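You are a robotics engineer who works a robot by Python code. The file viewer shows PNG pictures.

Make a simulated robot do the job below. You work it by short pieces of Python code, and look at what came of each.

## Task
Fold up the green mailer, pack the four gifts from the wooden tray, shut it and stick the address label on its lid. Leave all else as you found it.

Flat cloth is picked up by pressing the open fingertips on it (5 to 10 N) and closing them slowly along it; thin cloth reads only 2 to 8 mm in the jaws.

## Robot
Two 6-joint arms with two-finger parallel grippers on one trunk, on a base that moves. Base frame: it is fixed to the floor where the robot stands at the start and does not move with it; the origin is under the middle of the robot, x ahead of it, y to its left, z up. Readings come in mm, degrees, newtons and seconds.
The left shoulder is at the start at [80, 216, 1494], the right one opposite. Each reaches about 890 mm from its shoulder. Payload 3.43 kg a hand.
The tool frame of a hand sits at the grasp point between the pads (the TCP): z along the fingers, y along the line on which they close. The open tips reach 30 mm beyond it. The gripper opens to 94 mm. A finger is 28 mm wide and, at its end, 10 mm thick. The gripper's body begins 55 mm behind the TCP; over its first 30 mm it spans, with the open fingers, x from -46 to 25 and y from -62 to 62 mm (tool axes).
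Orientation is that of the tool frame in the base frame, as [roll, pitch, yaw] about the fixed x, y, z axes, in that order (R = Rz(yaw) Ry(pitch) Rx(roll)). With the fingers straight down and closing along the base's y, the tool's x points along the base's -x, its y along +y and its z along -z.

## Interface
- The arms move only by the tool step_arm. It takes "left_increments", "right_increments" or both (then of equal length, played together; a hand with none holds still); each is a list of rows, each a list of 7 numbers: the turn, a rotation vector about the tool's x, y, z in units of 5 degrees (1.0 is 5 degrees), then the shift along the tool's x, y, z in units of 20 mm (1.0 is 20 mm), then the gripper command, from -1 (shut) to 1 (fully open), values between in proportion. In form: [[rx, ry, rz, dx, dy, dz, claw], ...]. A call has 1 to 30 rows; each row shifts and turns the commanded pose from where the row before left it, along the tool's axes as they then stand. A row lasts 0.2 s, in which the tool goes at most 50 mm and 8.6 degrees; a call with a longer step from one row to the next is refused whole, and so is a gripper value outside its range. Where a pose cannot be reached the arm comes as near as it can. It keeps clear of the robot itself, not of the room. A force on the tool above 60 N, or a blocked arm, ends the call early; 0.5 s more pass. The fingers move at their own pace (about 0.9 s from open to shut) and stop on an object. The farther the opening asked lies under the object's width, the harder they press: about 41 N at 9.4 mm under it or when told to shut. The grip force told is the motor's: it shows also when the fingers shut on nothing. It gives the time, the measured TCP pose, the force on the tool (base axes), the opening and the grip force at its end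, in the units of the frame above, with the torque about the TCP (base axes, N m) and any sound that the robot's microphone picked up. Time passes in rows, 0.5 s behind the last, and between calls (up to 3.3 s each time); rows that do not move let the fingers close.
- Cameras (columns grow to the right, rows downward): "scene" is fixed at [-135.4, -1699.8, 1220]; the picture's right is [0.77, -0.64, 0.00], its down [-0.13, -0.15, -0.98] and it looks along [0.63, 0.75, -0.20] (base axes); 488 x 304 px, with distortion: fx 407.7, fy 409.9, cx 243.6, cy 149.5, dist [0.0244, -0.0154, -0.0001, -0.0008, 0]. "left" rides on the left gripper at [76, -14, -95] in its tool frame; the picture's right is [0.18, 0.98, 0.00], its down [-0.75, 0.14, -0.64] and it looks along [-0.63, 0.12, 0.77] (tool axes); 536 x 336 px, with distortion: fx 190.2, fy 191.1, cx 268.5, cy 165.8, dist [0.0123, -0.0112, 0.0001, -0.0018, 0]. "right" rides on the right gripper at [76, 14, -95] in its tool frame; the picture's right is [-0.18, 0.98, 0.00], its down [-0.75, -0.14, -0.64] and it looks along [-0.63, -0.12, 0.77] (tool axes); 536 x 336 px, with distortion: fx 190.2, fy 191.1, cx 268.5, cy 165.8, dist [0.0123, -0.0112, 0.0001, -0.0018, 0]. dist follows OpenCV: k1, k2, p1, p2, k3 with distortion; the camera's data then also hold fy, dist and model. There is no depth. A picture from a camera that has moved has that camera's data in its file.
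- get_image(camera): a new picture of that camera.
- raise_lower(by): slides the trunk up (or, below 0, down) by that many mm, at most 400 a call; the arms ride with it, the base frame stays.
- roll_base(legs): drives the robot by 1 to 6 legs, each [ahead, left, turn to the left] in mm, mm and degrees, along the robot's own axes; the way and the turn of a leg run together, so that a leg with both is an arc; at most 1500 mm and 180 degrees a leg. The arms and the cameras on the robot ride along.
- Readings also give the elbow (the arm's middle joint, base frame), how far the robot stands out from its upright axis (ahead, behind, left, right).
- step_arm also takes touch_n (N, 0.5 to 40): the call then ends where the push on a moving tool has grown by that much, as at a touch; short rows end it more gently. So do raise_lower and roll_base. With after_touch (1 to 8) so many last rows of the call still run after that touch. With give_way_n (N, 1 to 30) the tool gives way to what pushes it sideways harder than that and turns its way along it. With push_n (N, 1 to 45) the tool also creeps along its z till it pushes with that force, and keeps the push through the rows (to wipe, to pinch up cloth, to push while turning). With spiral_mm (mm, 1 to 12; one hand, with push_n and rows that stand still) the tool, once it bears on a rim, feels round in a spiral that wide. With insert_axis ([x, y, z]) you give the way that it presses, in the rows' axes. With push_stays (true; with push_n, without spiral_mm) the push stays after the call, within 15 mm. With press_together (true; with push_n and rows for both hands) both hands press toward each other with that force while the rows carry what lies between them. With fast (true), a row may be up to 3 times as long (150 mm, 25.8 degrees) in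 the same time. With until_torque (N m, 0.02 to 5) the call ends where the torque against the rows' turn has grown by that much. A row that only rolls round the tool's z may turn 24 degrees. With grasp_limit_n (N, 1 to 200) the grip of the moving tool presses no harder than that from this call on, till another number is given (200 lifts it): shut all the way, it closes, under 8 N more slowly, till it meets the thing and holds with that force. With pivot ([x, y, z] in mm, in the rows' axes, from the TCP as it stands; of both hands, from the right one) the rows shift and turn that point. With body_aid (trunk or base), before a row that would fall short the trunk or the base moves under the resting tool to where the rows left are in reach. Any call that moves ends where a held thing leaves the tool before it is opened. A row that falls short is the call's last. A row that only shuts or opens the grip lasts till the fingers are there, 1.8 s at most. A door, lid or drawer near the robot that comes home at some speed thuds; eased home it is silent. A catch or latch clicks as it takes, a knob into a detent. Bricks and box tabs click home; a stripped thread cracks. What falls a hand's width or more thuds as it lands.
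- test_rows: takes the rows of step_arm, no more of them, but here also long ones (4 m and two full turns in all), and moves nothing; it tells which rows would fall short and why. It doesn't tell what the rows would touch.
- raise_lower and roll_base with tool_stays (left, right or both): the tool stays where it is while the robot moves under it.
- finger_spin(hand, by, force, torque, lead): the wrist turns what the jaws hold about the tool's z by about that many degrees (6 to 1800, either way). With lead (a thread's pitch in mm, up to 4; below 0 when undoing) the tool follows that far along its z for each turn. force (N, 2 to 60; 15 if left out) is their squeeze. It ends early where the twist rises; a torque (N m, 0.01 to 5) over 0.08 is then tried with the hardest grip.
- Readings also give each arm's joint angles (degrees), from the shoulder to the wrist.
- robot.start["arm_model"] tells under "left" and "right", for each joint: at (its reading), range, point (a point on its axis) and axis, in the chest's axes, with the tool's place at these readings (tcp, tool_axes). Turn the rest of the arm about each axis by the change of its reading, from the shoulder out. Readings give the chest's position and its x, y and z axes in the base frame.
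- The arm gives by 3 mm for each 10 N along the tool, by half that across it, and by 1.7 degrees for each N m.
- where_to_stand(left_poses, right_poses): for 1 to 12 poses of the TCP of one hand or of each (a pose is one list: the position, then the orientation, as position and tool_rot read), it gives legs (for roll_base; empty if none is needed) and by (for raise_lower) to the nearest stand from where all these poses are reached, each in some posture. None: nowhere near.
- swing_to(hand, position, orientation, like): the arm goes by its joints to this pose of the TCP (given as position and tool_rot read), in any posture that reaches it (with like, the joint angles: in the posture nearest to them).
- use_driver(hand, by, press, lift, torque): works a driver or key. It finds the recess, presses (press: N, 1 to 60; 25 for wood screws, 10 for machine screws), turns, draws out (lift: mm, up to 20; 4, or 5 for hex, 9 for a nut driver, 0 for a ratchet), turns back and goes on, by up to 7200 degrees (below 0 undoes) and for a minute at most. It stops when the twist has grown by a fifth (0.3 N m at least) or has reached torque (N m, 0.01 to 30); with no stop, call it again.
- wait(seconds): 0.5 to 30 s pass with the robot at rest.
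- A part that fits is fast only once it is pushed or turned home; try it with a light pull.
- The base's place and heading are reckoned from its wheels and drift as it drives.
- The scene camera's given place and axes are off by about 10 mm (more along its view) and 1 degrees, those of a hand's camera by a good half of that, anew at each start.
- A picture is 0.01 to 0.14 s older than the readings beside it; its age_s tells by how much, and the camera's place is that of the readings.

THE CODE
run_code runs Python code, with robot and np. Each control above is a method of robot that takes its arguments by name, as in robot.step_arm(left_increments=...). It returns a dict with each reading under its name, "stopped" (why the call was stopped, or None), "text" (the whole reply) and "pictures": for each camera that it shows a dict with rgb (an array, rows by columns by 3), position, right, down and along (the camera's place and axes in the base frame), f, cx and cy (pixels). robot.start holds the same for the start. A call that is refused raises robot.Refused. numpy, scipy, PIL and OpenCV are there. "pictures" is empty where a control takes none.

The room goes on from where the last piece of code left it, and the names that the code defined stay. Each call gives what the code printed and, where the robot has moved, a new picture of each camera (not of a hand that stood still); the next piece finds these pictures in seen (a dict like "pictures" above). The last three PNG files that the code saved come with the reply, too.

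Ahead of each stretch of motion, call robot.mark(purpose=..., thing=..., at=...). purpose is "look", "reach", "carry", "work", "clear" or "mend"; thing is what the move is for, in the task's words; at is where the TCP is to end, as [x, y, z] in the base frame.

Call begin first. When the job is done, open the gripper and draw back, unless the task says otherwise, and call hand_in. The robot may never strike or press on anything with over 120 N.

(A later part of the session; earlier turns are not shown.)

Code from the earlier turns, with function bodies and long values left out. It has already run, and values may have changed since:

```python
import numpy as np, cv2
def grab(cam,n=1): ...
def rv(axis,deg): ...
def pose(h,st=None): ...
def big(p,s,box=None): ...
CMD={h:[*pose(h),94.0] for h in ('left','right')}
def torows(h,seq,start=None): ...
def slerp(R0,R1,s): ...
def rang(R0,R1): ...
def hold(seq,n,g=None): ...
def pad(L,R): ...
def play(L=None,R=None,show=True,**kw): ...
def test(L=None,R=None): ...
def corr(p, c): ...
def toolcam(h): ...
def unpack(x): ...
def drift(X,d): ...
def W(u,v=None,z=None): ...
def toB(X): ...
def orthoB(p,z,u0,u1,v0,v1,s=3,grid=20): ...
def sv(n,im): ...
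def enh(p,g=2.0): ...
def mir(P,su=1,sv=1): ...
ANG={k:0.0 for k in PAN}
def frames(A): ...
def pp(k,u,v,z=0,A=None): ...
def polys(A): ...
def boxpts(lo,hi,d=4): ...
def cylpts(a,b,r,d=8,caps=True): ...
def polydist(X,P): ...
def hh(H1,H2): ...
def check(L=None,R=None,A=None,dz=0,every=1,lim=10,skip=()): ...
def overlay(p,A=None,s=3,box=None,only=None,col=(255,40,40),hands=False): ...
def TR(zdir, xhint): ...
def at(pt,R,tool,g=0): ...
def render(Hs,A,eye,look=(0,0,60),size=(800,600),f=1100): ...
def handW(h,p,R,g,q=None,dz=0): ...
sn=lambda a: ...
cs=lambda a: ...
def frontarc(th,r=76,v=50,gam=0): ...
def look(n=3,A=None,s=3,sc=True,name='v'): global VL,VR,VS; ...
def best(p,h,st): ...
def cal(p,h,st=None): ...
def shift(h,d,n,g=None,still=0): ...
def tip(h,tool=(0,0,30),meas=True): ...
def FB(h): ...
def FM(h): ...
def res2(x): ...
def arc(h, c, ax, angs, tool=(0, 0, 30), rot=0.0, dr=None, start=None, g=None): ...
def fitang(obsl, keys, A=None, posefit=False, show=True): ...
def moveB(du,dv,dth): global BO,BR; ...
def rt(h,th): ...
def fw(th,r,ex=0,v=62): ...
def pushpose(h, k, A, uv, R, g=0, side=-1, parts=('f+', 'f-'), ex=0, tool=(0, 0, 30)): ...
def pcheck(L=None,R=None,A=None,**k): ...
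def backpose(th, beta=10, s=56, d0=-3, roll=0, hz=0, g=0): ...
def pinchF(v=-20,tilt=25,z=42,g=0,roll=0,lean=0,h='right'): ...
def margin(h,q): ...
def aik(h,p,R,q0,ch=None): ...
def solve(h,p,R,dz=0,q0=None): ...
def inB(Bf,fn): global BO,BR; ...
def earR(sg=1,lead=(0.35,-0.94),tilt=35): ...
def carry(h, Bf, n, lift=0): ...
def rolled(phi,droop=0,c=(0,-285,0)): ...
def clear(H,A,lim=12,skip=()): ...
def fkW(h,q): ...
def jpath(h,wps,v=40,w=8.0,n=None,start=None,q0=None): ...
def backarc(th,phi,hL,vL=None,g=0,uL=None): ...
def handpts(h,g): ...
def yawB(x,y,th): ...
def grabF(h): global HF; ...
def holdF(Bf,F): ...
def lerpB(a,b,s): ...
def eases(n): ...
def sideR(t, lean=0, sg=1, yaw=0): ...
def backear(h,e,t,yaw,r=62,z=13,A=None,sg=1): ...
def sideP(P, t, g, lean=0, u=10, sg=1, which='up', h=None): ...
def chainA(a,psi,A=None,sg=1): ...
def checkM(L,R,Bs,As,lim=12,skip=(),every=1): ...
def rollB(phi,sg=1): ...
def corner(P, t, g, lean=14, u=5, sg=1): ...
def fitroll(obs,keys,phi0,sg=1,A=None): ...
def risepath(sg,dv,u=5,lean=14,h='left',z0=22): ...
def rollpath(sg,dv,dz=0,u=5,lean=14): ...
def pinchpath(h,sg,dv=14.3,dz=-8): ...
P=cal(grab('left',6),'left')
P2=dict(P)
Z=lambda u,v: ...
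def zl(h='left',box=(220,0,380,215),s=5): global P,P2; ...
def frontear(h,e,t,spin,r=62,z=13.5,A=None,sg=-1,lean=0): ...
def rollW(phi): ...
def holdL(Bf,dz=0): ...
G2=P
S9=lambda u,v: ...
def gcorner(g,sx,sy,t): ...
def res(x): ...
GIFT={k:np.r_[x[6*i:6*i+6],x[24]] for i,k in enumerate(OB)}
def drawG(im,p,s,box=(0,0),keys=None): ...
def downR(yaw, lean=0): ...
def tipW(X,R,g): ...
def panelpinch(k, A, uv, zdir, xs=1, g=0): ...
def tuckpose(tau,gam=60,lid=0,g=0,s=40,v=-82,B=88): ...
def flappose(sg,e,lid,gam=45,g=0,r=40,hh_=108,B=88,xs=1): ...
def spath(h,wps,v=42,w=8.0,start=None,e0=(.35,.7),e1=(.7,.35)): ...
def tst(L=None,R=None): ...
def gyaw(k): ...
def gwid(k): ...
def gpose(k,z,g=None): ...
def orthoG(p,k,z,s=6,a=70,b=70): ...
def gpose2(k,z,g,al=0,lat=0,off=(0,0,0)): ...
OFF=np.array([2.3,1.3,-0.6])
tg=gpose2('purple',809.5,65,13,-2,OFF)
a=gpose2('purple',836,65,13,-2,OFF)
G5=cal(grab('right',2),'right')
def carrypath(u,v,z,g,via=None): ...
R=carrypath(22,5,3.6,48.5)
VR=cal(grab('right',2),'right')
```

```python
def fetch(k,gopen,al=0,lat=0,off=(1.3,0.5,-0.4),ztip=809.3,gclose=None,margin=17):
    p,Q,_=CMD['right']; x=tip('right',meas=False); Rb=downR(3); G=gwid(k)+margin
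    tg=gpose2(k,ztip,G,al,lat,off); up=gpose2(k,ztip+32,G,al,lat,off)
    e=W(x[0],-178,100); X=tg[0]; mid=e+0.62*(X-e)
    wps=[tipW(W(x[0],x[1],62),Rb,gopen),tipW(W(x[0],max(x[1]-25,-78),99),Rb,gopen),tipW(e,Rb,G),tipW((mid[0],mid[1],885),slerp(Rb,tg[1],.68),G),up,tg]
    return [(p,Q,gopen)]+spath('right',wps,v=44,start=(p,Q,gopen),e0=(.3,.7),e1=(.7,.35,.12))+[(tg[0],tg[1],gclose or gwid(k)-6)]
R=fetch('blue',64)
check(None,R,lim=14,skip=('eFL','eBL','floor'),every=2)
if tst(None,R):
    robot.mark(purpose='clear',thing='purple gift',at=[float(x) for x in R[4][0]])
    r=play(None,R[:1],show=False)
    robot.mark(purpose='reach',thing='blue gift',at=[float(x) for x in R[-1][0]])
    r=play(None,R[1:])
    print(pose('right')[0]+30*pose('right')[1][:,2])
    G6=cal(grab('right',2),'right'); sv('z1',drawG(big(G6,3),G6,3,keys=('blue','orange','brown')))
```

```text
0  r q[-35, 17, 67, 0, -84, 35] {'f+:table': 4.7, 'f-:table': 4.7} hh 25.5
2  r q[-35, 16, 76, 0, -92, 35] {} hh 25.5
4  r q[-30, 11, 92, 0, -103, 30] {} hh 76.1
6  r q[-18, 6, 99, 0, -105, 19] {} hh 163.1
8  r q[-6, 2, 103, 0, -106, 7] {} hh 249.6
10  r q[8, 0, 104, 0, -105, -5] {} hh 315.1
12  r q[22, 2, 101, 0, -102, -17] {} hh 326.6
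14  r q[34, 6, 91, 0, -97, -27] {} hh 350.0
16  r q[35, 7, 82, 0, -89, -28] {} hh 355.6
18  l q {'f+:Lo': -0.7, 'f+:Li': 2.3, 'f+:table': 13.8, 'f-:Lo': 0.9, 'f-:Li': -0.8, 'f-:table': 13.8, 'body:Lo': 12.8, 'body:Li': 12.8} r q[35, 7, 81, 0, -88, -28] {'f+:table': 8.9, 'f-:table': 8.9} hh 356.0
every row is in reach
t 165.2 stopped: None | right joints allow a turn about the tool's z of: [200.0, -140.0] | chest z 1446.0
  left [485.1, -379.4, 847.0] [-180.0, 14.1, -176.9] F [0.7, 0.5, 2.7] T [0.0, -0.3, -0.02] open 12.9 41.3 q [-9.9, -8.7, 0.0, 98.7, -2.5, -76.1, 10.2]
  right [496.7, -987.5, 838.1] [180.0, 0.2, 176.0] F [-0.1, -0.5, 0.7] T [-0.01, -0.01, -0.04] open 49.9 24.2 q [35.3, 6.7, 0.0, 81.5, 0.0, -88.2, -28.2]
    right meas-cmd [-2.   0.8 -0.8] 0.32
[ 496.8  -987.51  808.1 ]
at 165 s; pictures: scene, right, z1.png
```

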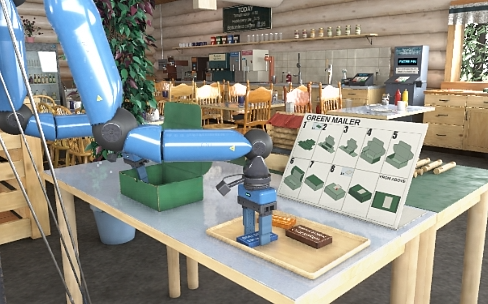

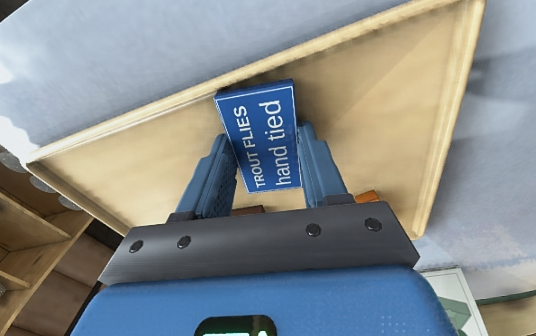

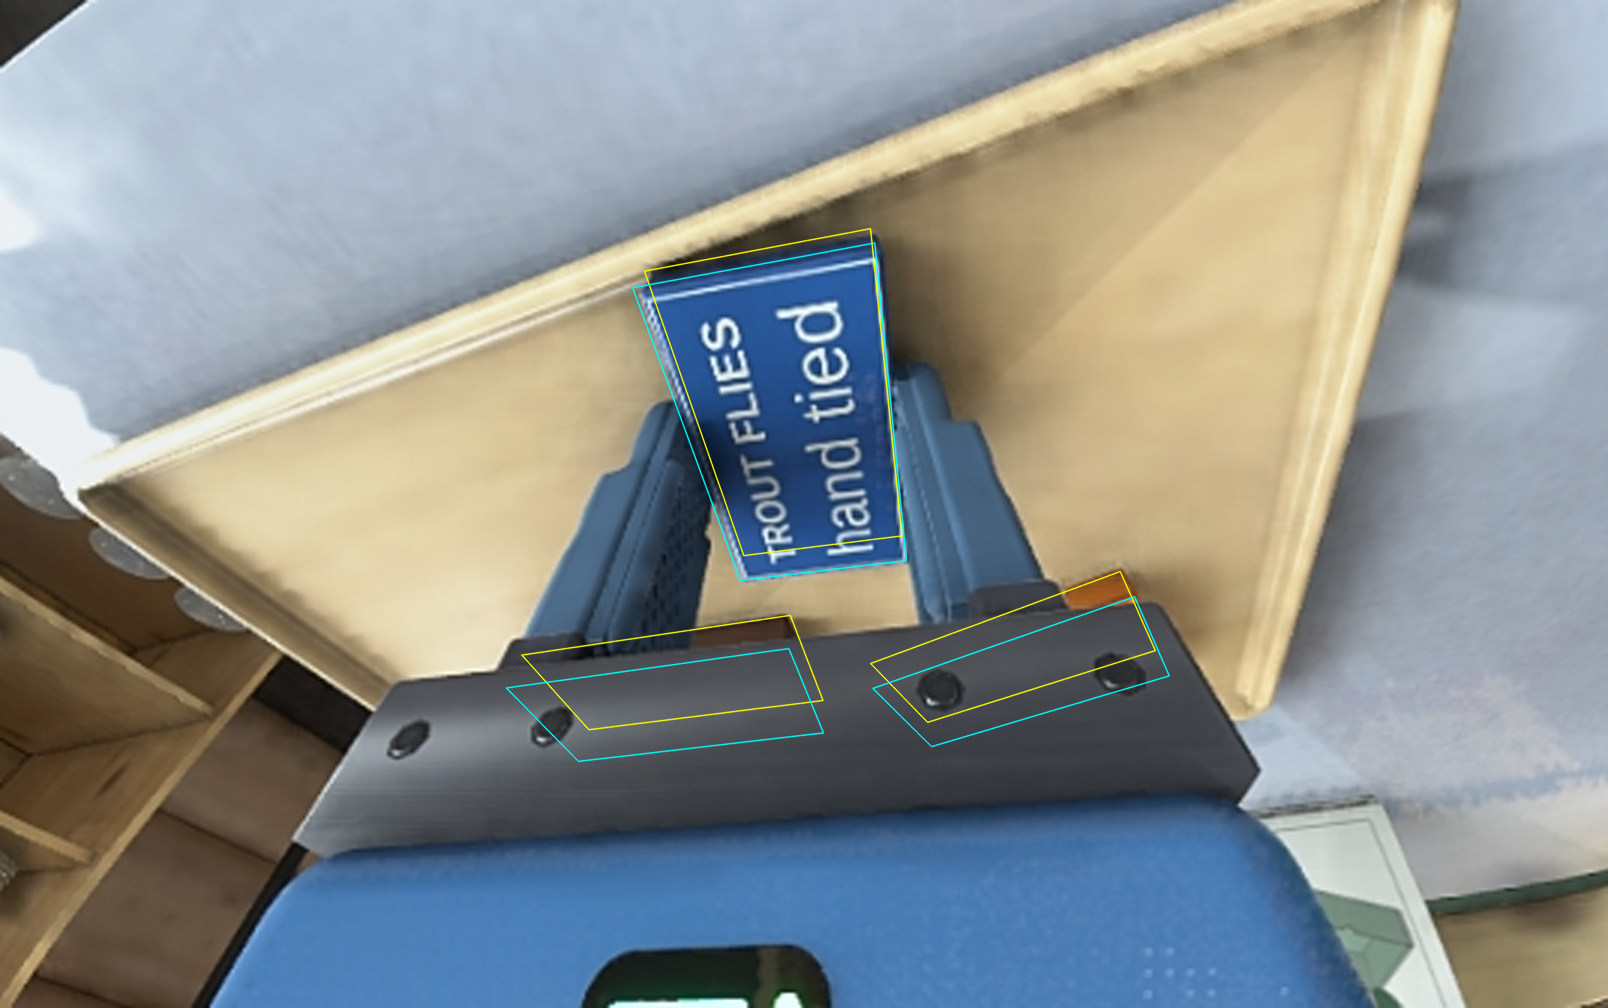

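```python
R=carrypath(9,5,17.0,CMD['right'][2])
if tst(None,R):
    robot.mark(purpose='carry',thing='blue gift',at=[float(x) for x in R[-1][0]])
    r=play(None,R)
    print(tip('right'),FB('right'),FB('left'))
    VR=cal(grab('right',2),'right'); sv('vr',overlay(VR,ANG,2))
```

```text
every row is in reach
t 169.2 stopped: None | right joints allow a turn about the tool's z of: [130.0, -200.0] | chest z 1446.0
  left [485.1, -379.3, 847.0] [-180.0, 14.1, -176.9] F [-2.5, -0.5, 4.1] T [0.02, -0.33, -0.03] open 12.9 41.4 q [-9.9, -8.6, 0.0, 98.6, -2.5, -76.2, 10.2]
  right [503.3, -495.3, 850.3] [180.0, 0.1, -177.4] F [0.2, 0.7, 1.4] T [-0.05, -0.05, -0.01] open 50.3 25.2 q [-36.3, 14.5, 0.0, 73.2, -0.1, -87.6, 36.9]
    right meas-cmd [0.6 0.7 2.2] 0.41
[ 9.7   5.69 19.2 ] [0.24 0.69 1.4 ] [-2.52 -0.37  4.1 ]
at 169 s; pictures: scene, right, vr.png
```

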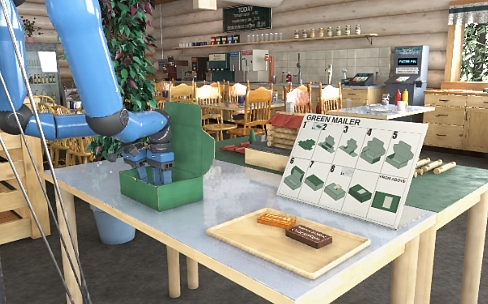

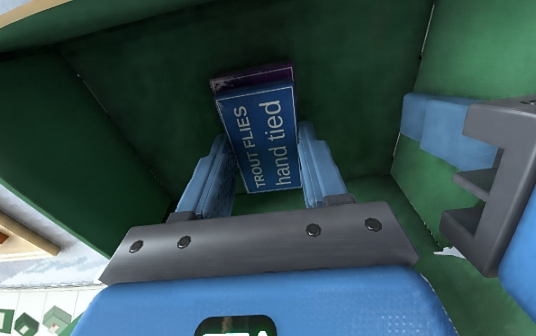

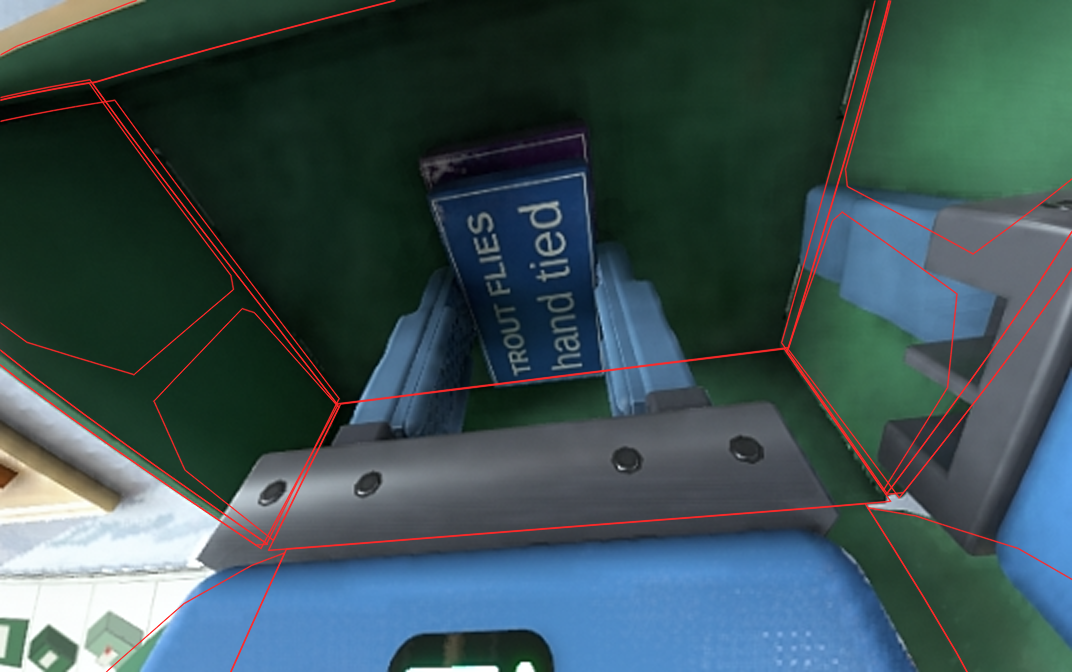

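```python
R=fetch('brown',60,ztip=809.8)
check(None,R,lim=14,skip=('eFL','eBL','floor'),every=2)
if tst(None,R):
    robot.mark(purpose='clear',thing='blue gift',at=[float(x) for x in R[4][0]])
    r=play(None,R[:1],show=False)
    robot.mark(purpose='reach',thing='brown gift',at=[float(x) for x in R[-1][0]])
    r=play(None,R[1:])
    print(pose('right')[0]+30*pose('right')[1][:,2])
    G7=cal(grab('right',2),'right'); sv('z1',drawG(big(G7,3),G7,3,keys=('orange','brown')))
```

```text
0  r q[-36, 15, 73, 0, -87, 36] {} hh 27.4
2  r q[-36, 14, 81, 0, -95, 36] {} hh 27.4
4  r q[-30, 9, 95, 0, -104, 30] {} hh 85.8
6  r q[-18, 3, 102, 0, -106, 18] {} hh 167.5
8  r q[-7, 1, 104, 0, -106, 15] {} hh 239.1
10  r q[2, 2, 103, 0, -105, 22] {} hh 285.6
12  r q[10, 5, 99, 0, -104, 29] {} hh 320.9
14  r q[18, 9, 93, 0, -102, 37] {} hh 336.5
16  r q[26, 15, 84, 0, -99, 44] {} hh 362.5
18  r q[33, 24, 67, 0, -91, 50] {} hh 402.5
20  r q[36, 31, 50, 0, -81, 58] {} hh 429.8
22  r q[36, 32, 43, 0, -76, 58] {'f+:table': 9.4, 'f-:table': 9.4} hh 435.7
23  l q {'f+:Lo': -0.7, 'f+:Li': 2.3, 'f+:table': 13.8, 'f-:Lo': 0.9, 'f-:Li': -0.8, 'f-:table': 13.8, 'body:Lo': 12.8, 'body:Li': 12.8} r q[36, 32, 43, 0, -76, 58] {'f+:table': 9.4, 'f-:table': 9.4} hh 435.7
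every row is in reach
t 175.8 stopped: None | right joints allow a turn about the tool's z of: [110.0, -230.0] | chest z 1446.0
  left [485.2, -379.3, 846.9] [-180.0, 14.1, -176.9] F [-2.6, 0.4, 4.1] T [-0.03, -0.09, 0.01] open 12.9 41.4 q [-9.9, -8.7, 0.0, 98.7, -2.5, -76.1, 10.2]
  right [597.1, -1061.4, 838.9] [179.9, -0.3, 88.8] F [0.1, 0.2, 1.5] T [0.06, 0.03, -0.01] open 55.1 24.7 q [36.3, 31.9, 0.0, 43.7, 0.2, -75.8, 58.0]
    right meas-cmd [-2.6  0.4 -0.5] 0.53
[  597.16 -1061.24   808.9 ]
at 176 s; pictures: scene, right, z1.png
```

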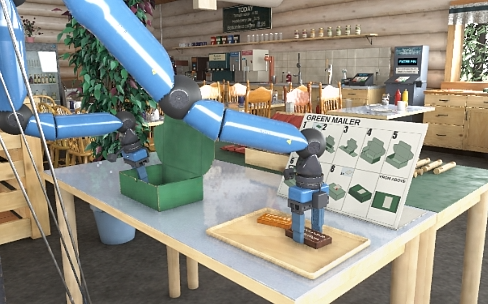

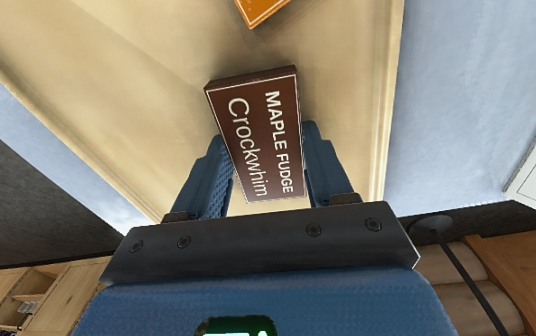

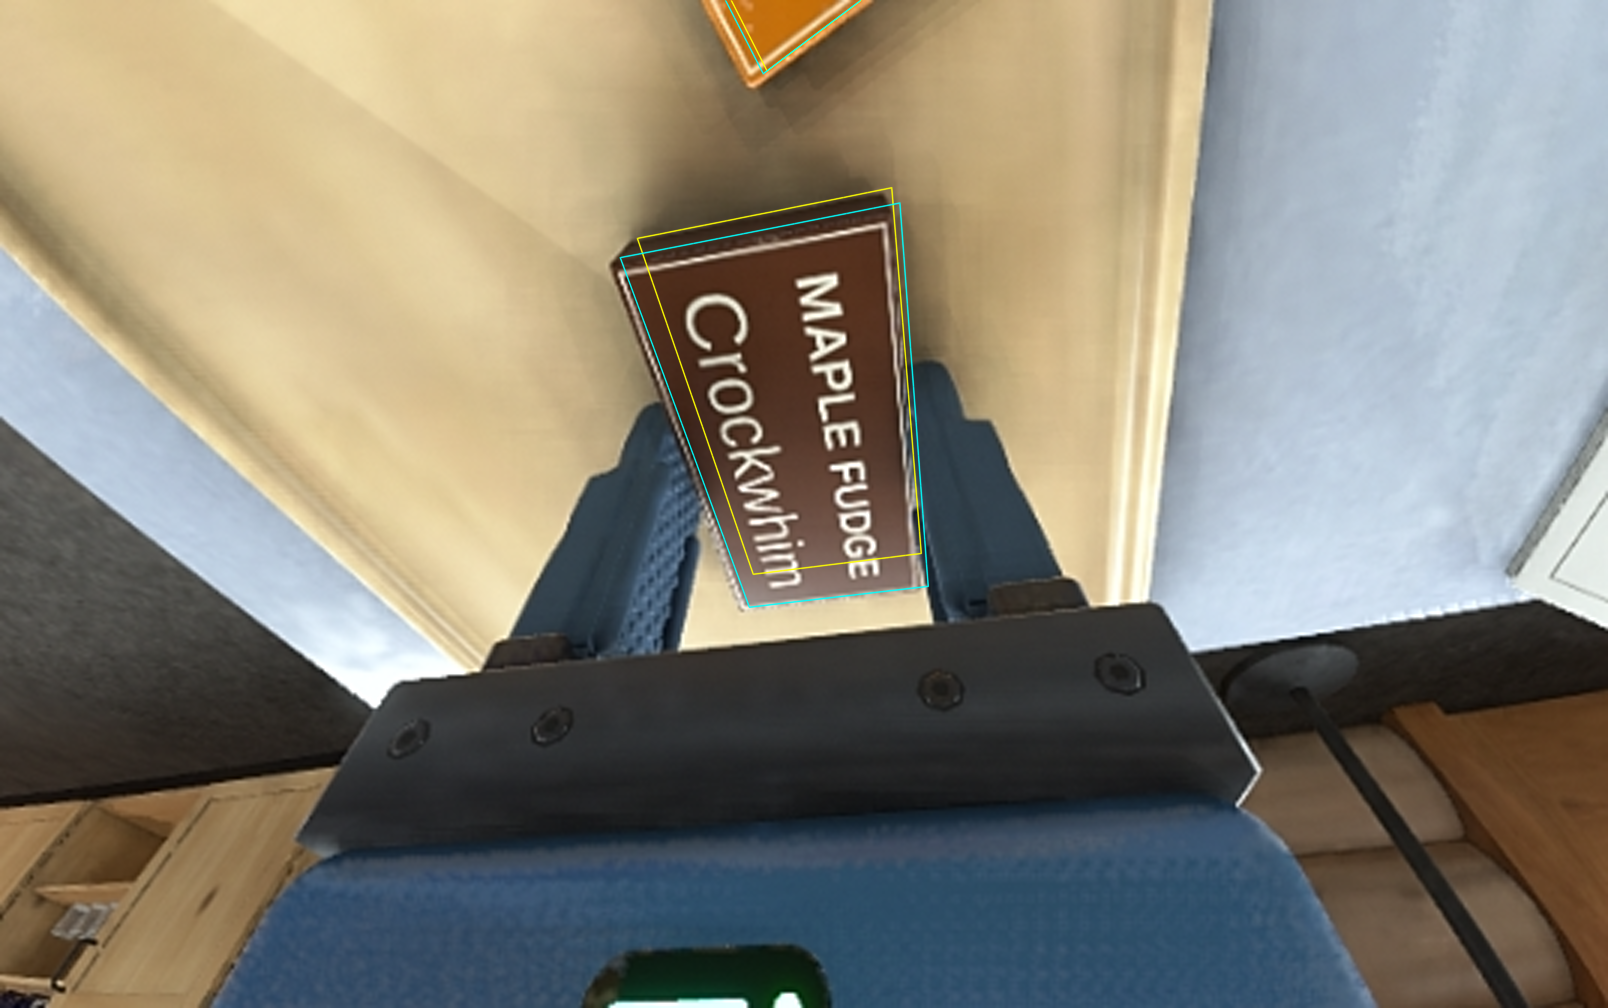

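```python
GIFT['orange'][:2]=[612.8,-937]; GIFT['orange'][3]=50
def carrypath(u,v,z,g):
    p,Q,_=CMD['right']; X=p+30*Q[:,2]; Rb=downR(3)
    e=W(u,-185,104); mid=0.5*(X+e)
    a=spath('right',[tipW(X+[0,2,28],Q,g),tipW((mid[0],mid[1],890),slerp(Q,Rb,.62),g),tipW(e,Rb,g),tipW(W(u,-95,108),Rb,g)],v=42,e0=(.25,.6),e1=(.8,))
    return a+[tipW(W(u,v+dv,zz),Rb,g) for dv,zz in ((-7,104),(0,90),(0.5,68),(0,z+38),(0,z+18),(0,z+5),(0,z))]
R=carrypath(9,-66.5,3.4,CMD['right'][2])
check(None,R,lim=14,skip=('eFL','eBL','floor','eFR','eBR'),every=1)
ok=tst(None,R)
```

```text
0  r q[36, 31, 47, 0, -78, 58] {} hh 431.9
1  r q[36, 29, 54, 0, -83, 57] {} hh 425.7
2  r q[35, 27, 59, 0, -87, 50] {} hh 417.1
3  r q[34, 25, 65, 0, -90, 44] {} hh 405.4
4  r q[32, 22, 72, 0, -93, 38] {} hh 392.0
5  r q[29, 18, 78, 0, -96, 33] {} hh 378.1
6  r q[26, 15, 83, 0, -98, 29] {} hh 364.8
7  r q[23, 12, 88, 0, -100, 25] {} hh 352.8
8  r q[19, 10, 92, 0, -102, 21] {} hh 340.6
9  r q[15, 7, 96, 0, -103, 17] {} hh 330.1
10  r q[10, 5, 100, 0, -104, 15] {} hh 320.5
11  r q[4, 3, 102, 0, -105, 14] {} hh 305.8
12  r q[-2, 2, 104, 0, -106, 13] {} hh 275.7
13  r q[-8, 1, 105, 0, -106, 12] {} hh 239.5
14  r q[-14, 2, 104, 0, -107, 14] {} hh 202.2
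15  r q[-20, 4, 102, 0, -107, 20] {} hh 163.8
16  r q[-24, 6, 100, 0, -106, 25] {} hh 132.9
17  r q[-27, 8, 98, 0, -105, 27] {} hh 111.4
18  r q[-28, 8, 95, 0, -103, 28] {} hh 101.3
19  r q[-28, 8, 91, 0, -99, 28] {} hh 98.5
20  r q[-28, 8, 86, 0, -94, 28] {'f-:Ri': 11.9} hh 98.9
21  r q[-28, 8, 83, 0, -90, 28] {'f-:Ri': 11.9} hh 99.0
22  r q[-28, 8, 80, 0, -88, 28] {'f+:table': 9.5, 'f-:Ri': 11.9, 'f-:table': 9.5} hh 98.9
23  l q {'f+:Lo': -0.7, 'f+:Li': 2.3, 'f+:table': 13.8, 'f-:Lo': 0.9, 'f-:Li': -0.8, 'f-:table': 13.8, 'body:Lo': 12.8, 'body:Li': 12.8} r q[-28, 8, 79, 0, -87, 28] {'f+:table': 4.5, 'f-:Ri': 11.9, 'f-:table': 4.5, 'body:Ri': 11.3} hh 98.9
every row is in reach
at 176 s; pictures: scene
```

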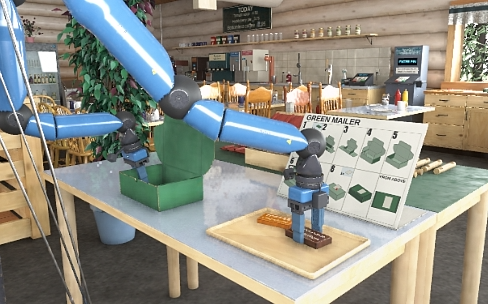

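```python
robot.mark(purpose='carry',thing='brown gift',at=[float(x) for x in R[-1][0]])
r=play(None,R)
print(tip('right'),FB('right'),FB('left'))
VR=cal(grab('right',2),'right'); sv('vr',overlay(VR,ANG,2))
```

```text
t 181.1 stopped: None | right joints allow a turn about the tool's z of: [140.0, -200.0] / heard: click, click, click, click | chest z 1446.0
  left [485.2, -379.3, 846.9] [-180.0, 14.1, -176.9] F [-2.3, 0.2, 2.2] T [0.0, -0.51, -0.08] open 12.9 40.9 q [-9.9, -8.7, 0.0, 98.7, -2.5, -76.1, 10.2]
  right [507.1, -568.0, 836.0] [-180.0, -0.2, -177.1] F [-0.3, 0.6, 0.8] T [-0.06, 0.13, 0.03] open 55.1 24.6 q [-27.9, 8.5, 0.0, 78.7, 0.1, -87.3, 28.1]
    right meas-cmd [ 0.7 -0.6  1.5] 0.22
[  9.53 -67.11   4.9 ] [-0.27  0.61  0.8 ] [-2.29  0.32  2.2 ]
at 181 s; pictures: scene, right, vr.png
```

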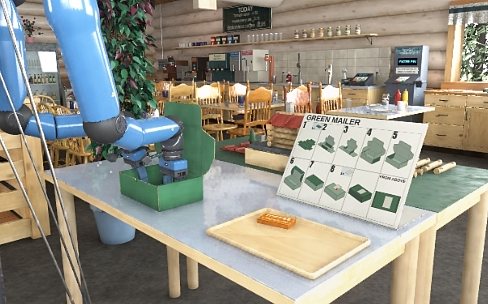

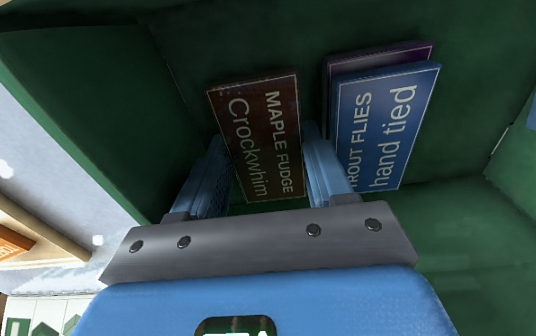

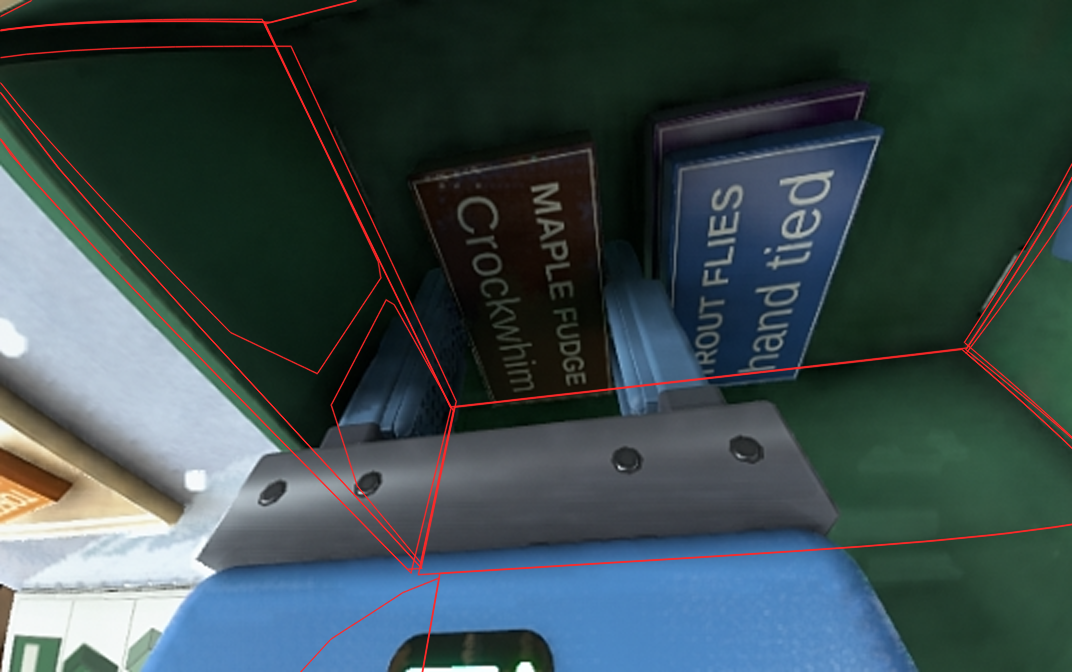

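```python
zl('left',(290,75,360,125),16); PL_=P; sv('z1',big(P2,16,(290,75,360,125)))
a=G2['rgb'].astype(np.float32); T=dict(G2); T['rgb']=np.clip(255*(a/160)**0.7,0,255).astype(np.uint8); sv('z2',big(T,16,(170,40,240,90)))
PR_=cal(grab('right',10),'right'); a=PR_['rgb'].astype(np.float32); T=dict(PR_); T['rgb']=np.clip(255*(a/70)**0.8,0,255).astype(np.uint8); sv('z3',big(T,8,(120,0,240,140)))
print(toB(PL_['position']),toB(G2['position']))
```

```text
[-104.99  103.43  123.89] [ -98.61 -101.34  125.87]
at 181 s; pictures: z1.png, z2.png, z3.png
```

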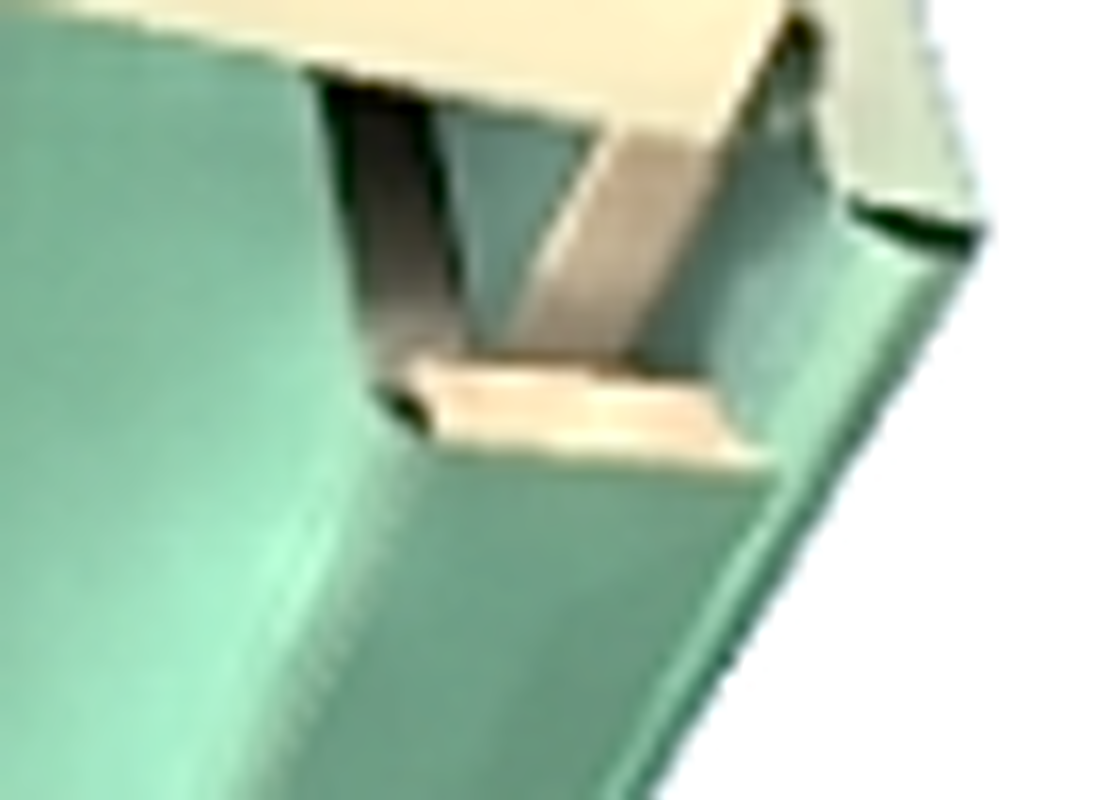

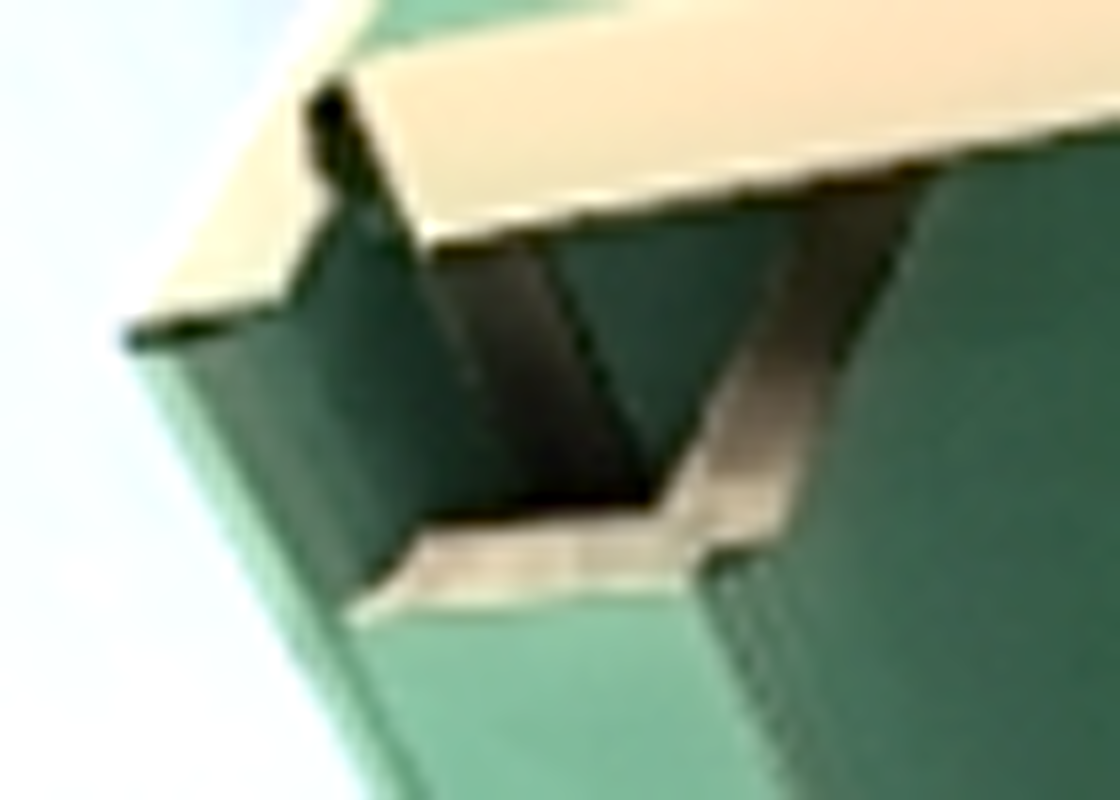

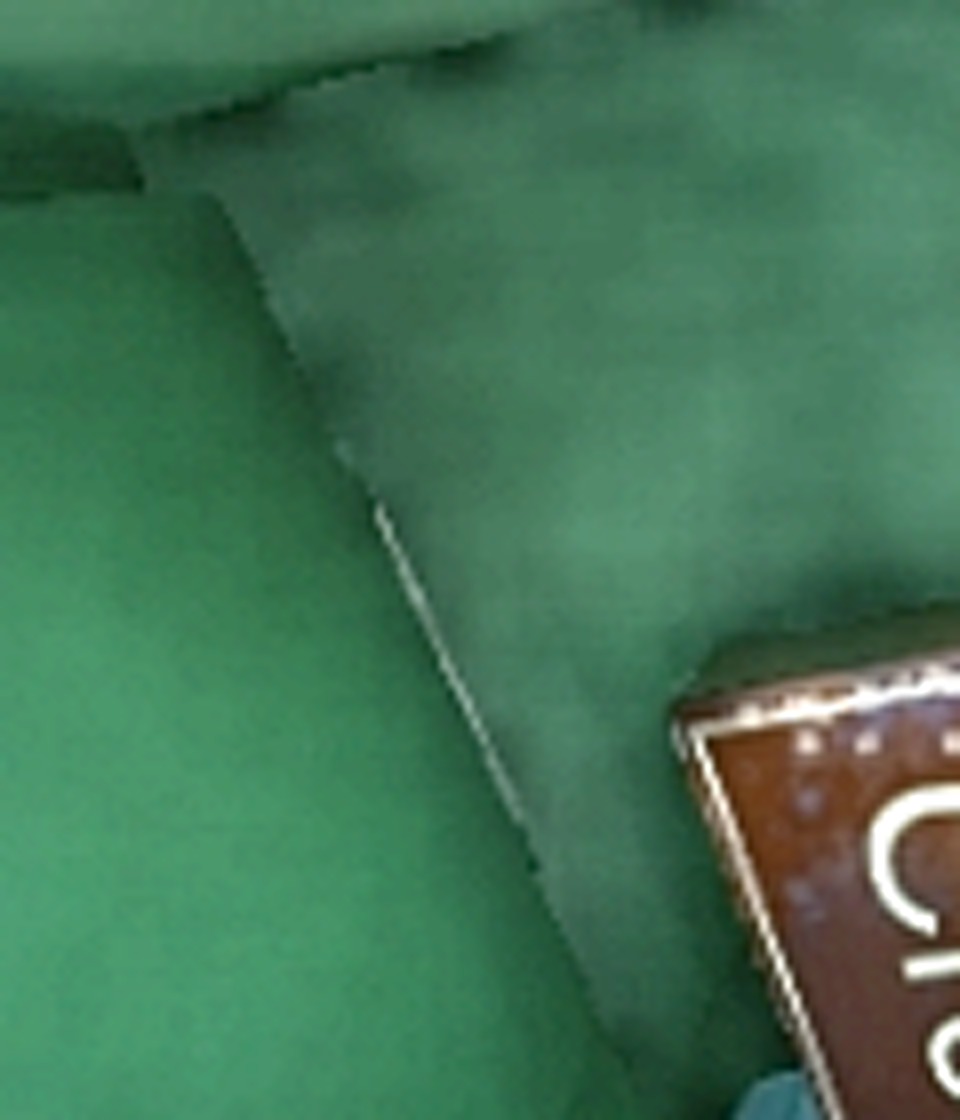

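```python
def fetch(k,gopen,al=0,lat=0,off=(2,-0.3,0.3),ztip=809.0,gclose=None,margin=17):
    p,Q,_=CMD['right']; x=tip('right',meas=False); Rb=downR(3); G=gwid(k)+margin
    tg=gpose2(k,ztip,G,al,lat,off); up=gpose2(k,ztip+32,G,al,lat,off)
    e=W(x[0],-182,101); X=tg[0]; mid=e+0.62*(X-e)
    a=[(p,Q,gopen)]+[tipW(W(x[0],x[1]+dv,zz),Rb,gopen) for dv,zz in ((0,x[2]+12),(0.5,x[2]+40),(0,78),(-6,102))]
    wps=[tipW(W(x[0],-110,108),Rb,gopen),tipW(e,slerp(Rb,tg[1],.1),G),tipW((mid[0],mid[1],885),slerp(Rb,tg[1],.72),G),up,tg]
    return a+spath('right',wps,v=44,start=a[-1],e0=(.7,),e1=(.7,.35,.12))+[(tg[0],tg[1],gclose or gwid(k)-6)]
R=fetch('orange',61)
check(None,R,lim=14,skip=('eFL','eBL','floor','eFR','eBR'),every=1)
if tst(None,R):
    robot.mark(purpose='clear',thing='brown gift',at=[float(x) for x in R[4][0]])
    r=play(None,R[:1],show=True)
    robot.mark(purpose='reach',thing='orange gift',at=[float(x) for x in R[-1][0]])
    r=play(None,R[1:])
    print(pose('right')[0]+30*pose('right')[1][:,2])
    G8=cal(grab('right',2),'right'); sv('z1',drawG(big(G8,2),G8,2,keys=('orange',)))
```

```text
0  r q[-28, 8, 79, 0, -87, 28] {'f+:table': 4.5, 'f-:Ro': 11.4, 'f-:Ri': 5.9, 'f-:table': 4.5, 'body:Ri': 11.0} hh 98.5
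1  r q[-28, 8, 81, 0, -89, 28] {'f-:Ro': 11.4, 'f-:Ri': 5.9} hh 98.5
2  r q[-28, 8, 87, 0, -94, 28] {'f-:Ro': 11.9, 'f-:Ri': 6.4} hh 97.9
3  r q[-28, 8, 93, 0, -101, 28] {'f-:Ri': 10.9} hh 98.4
4  r q[-27, 8, 97, 0, -105, 28] {} hh 104.5
5  r q[-23, 6, 101, 0, -106, 24] {} hh 134.5
6  r q[-17, 3, 103, 0, -107, 21] {} hh 175.9
7  r q[-11, 2, 104, 0, -106, 20] {} hh 215.6
8  r q[-6, 2, 104, 0, -105, 23] {} hh 242.3
9  r q[-2, 3, 102, 0, -105, 26] {} hh 259.4
10  r q[2, 4, 100, 0, -104, 31] {} hh 276.5
11  r q[6, 6, 97, 0, -103, 35] {} hh 295.9
12  r q[10, 9, 93, 0, -102, 39] {} hh 317.7
13  r q[14, 12, 88, 0, -100, 43] {} hh 335.0
14  r q[18, 16, 81, 0, -96, 45] {} hh 348.4
15  r q[22, 20, 71, 0, -91, 48] {} hh 363.5
16  r q[23, 21, 65, 0, -86, 51] {} hh 366.8
17  r q[23, 22, 61, 0, -83, 51] {} hh 367.8
18  r q[23, 22, 60, 0, -82, 51] {'f+:table': 9.3, 'f-:table': 9.3} hh 368.2
19  l q {'f+:Lo': -0.7, 'f+:Li': 2.3, 'f+:table': 13.8, 'f-:Lo': 0.9, 'f-:Li': -0.8, 'f-:table': 13.8, 'body:Lo': 12.8, 'body:Li': 12.8} r q[23, 22, 60, 0, -82, 51] {'f+:table': 9.3, 'f-:table': 9.3} hh 368.2
every row is in reach
t 181.8 stopped: None | right joints allow a turn about the tool's z of: [140.0, -200.0] | chest z 1446.0
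  left [485.3, -379.3, 847.0] [-180.0, 14.1, -176.9] F [-1.5, 0.7, 2.8] T [0.01, -0.39, -0.05] open 12.9 41.3 q [-9.9, -8.6, 0.0, 98.7, -2.5, -76.2, 10.2]
  right [507.1, -568.0, 835.9] [-180.0, -0.2, -177.1] F [0.2, 0.5, 0.4] T [0.02, -0.02, 0.01] open 61.0 0.0 q [-27.9, 8.5, 0.0, 78.6, 0.1, -87.3, 28.2]
    right meas-cmd [ 0.7 -0.6  1.4] 0.22
t 186.5 stopped: None | right joints allow a turn about the tool's z of: [120.0, -220.0] / heard: click, click, click, click, click, click, click, click | chest z 1446.0
  left [485.1, -379.3, 846.9] [-180.0, 14.1, -176.9] F [-1.6, 0.5, 2.5] T [0.0, -0.29, -0.05] open 12.9 40.8 q [-9.9, -8.7, 0.0, 98.7, -2.5, -76.1, 10.2]
  right [612.3, -937.6, 837.4] [-179.8, -0.1, 109.2] F [1.2, 0.2, -0.6] T [0.01, 0.0, 0.0] open 49.1 19.6 q [22.8, 22.1, 0.0, 59.7, 0.1, -82.0, 51.1]
    right meas-cmd [-2.5 -0.3 -1.9] 0.25
[ 612.18 -937.58  807.4 ]
at 187 s; pictures: scene, right, z1.png
```

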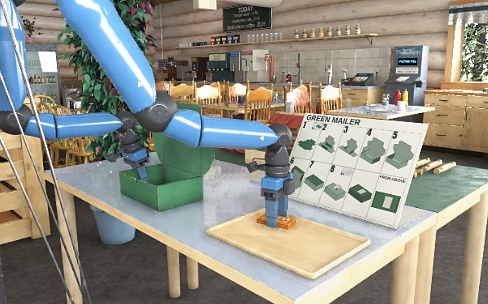

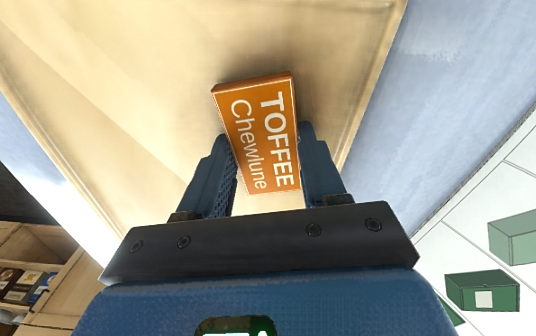

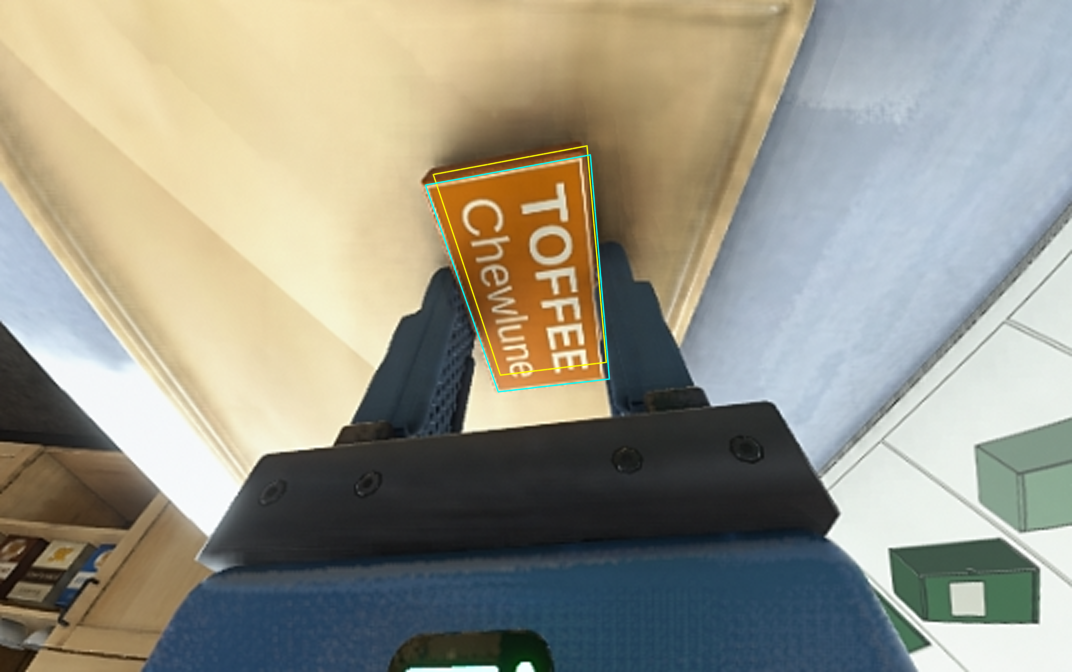

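```python
VL=cal(grab('left',8),'left'); a=VL['rgb'].astype(np.float32); T=dict(VL); T['rgb']=np.clip(255*(a/110)**0.7,0,255).astype(np.uint8)
sv('z1',overlay(T,ANG,6,(0,20,200,200),only=('Ri','floor'))); sv('z2',big(T,16,(255,55,305,125)))
VS=cal(grab('scene',6),'scene'); sv('z3',big(VS,10,(110,150,220,220)))
```

```text
at 187 s; pictures: z1.png, z2.png, z3.png
```

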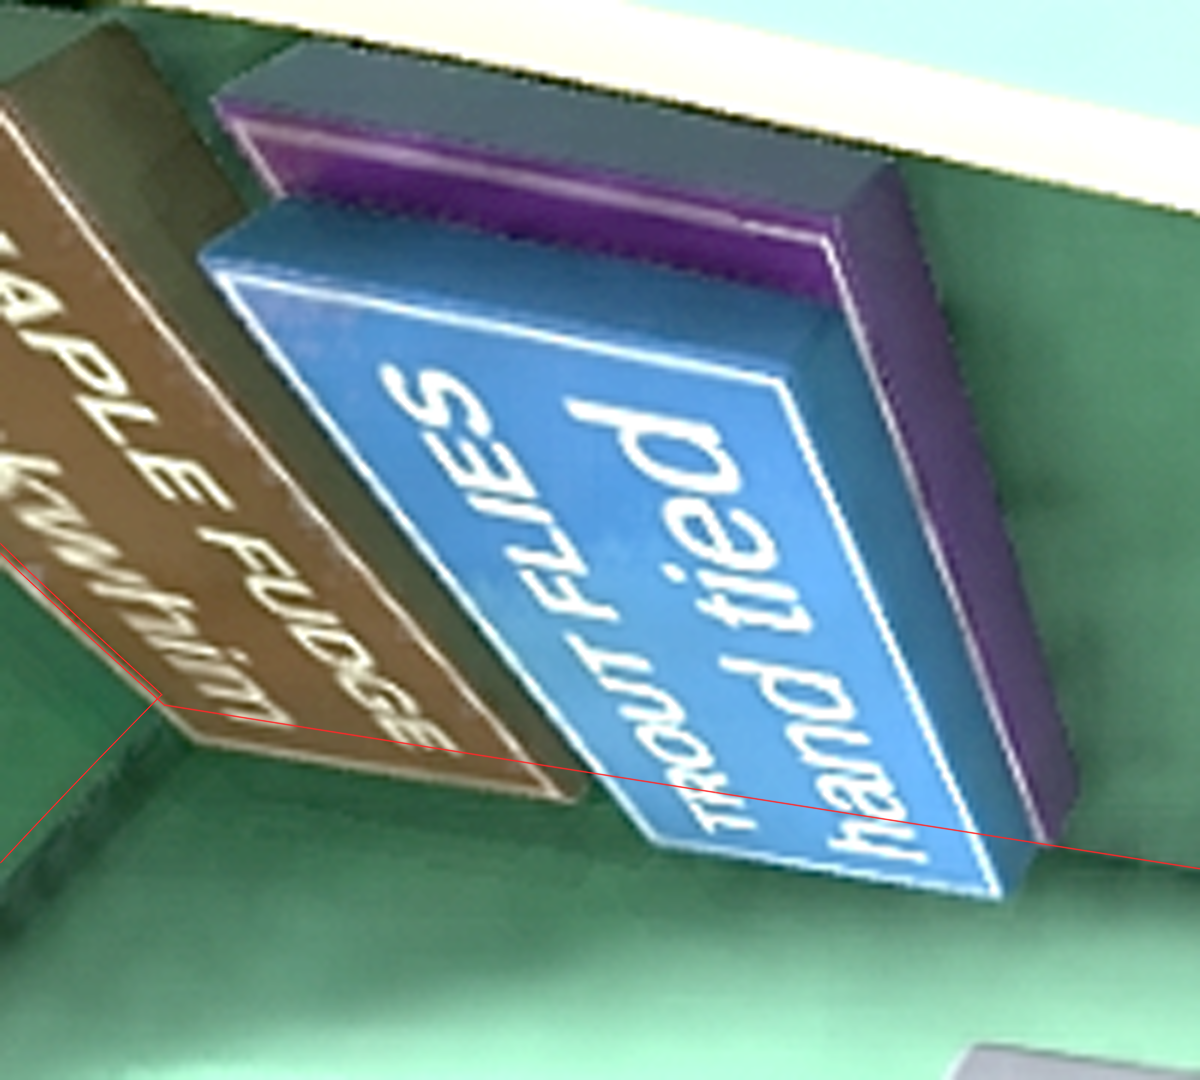

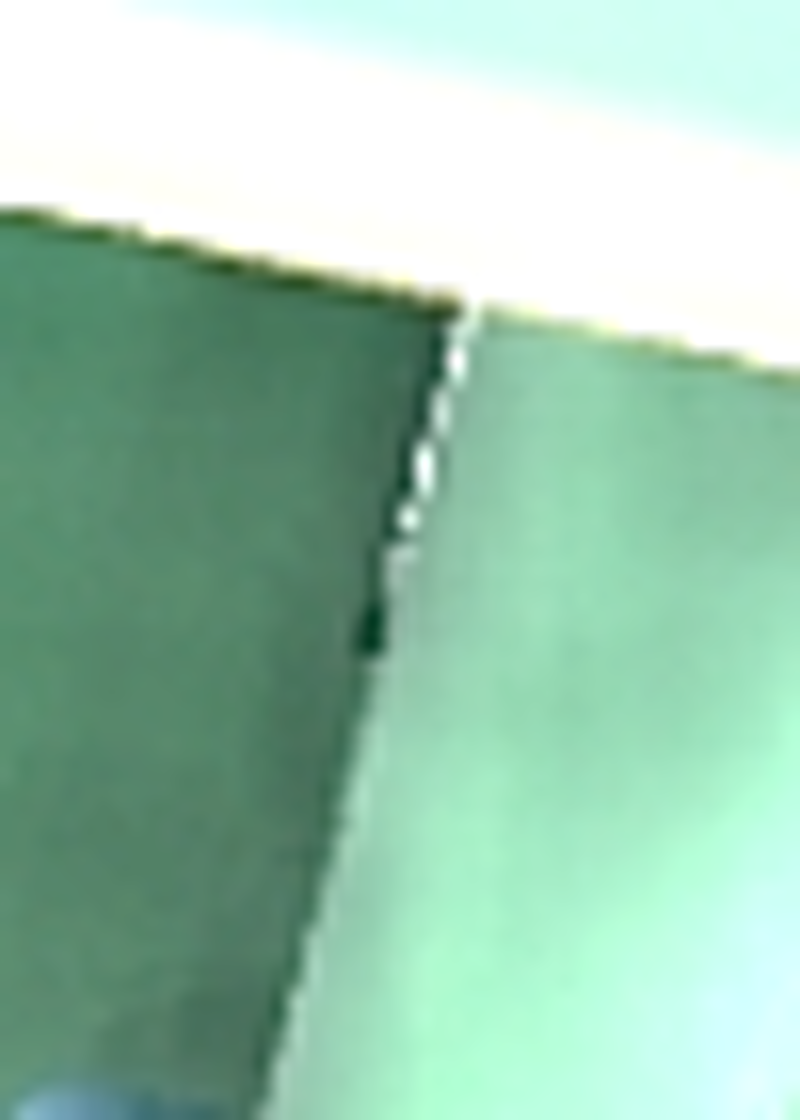

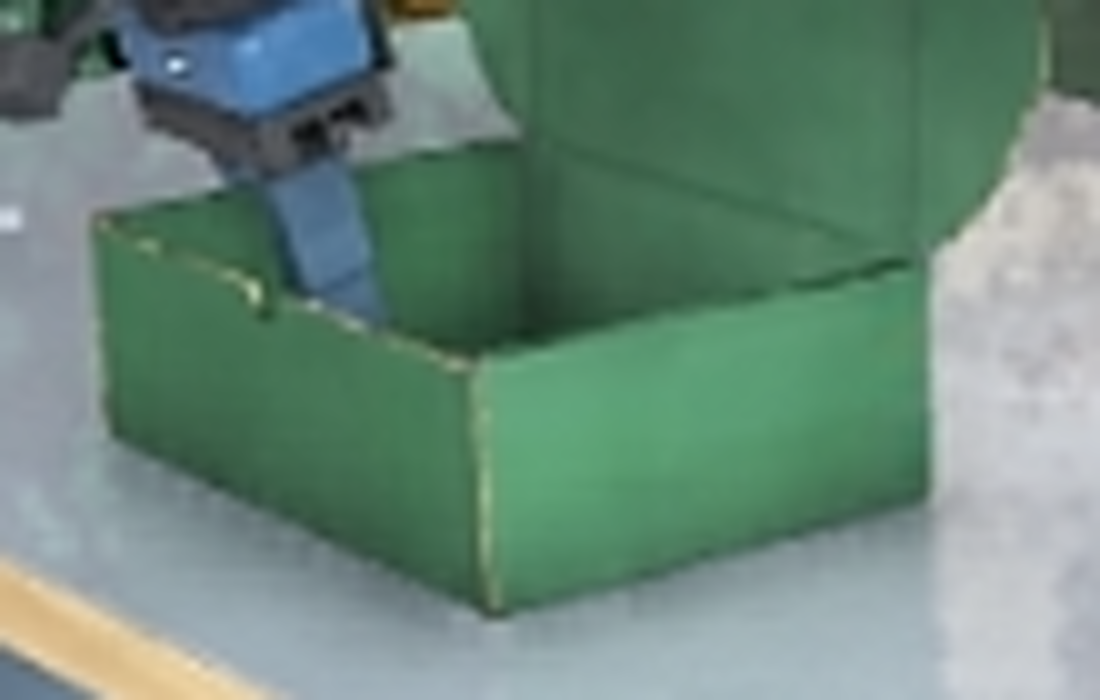

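```python
R=carrypath(9,-66.5,16.4,CMD['right'][2])
if tst(None,R):
    robot.mark(purpose='carry',thing='orange gift',at=[float(x) for x in R[-1][0]])
    r=play(None,R)
    print(tip('right'),FB('right'),FB('left'))
    VR=cal(grab('right',8),'right'); a=VR['rgb'].astype(np.float32); T=dict(VR); T['rgb']=np.clip(255*(a/150)**0.7,0,255).astype(np.uint8); sv('vr',overlay(T,ANG,3,only=('Ri','Rs','floor','Li')))
```

```text
every row is in reach
t 191.0 stopped: None | right joints allow a turn about the tool's z of: [140.0, -200.0] | chest z 1447.0
  left [485.2, -379.2, 846.8] [-180.0, 14.2, -176.9] F [2.2, 0.2, 2.4] T [0.03, -0.66, 0.05] open 12.9 40.3 q [-9.9, -8.6, 0.0, 98.5, -2.5, -76.0, 10.2]
  right [505.9, -567.4, 850.5] [179.9, -0.1, -177.2] F [0.3, 0.6, 6.6] T [-0.06, 0.16, -0.07] open 49.1 19.8 q [-28.0, 8.0, 0.0, 81.8, 0.1, -90.0, 28.4]
    right meas-cmd [-0.5  0.   3. ] 0.25
[  8.42 -66.39  19.4 ] [0.33 0.58 6.6 ] [2.21 0.08 2.4 ]
at 191 s; pictures: scene, right, vr.png
```

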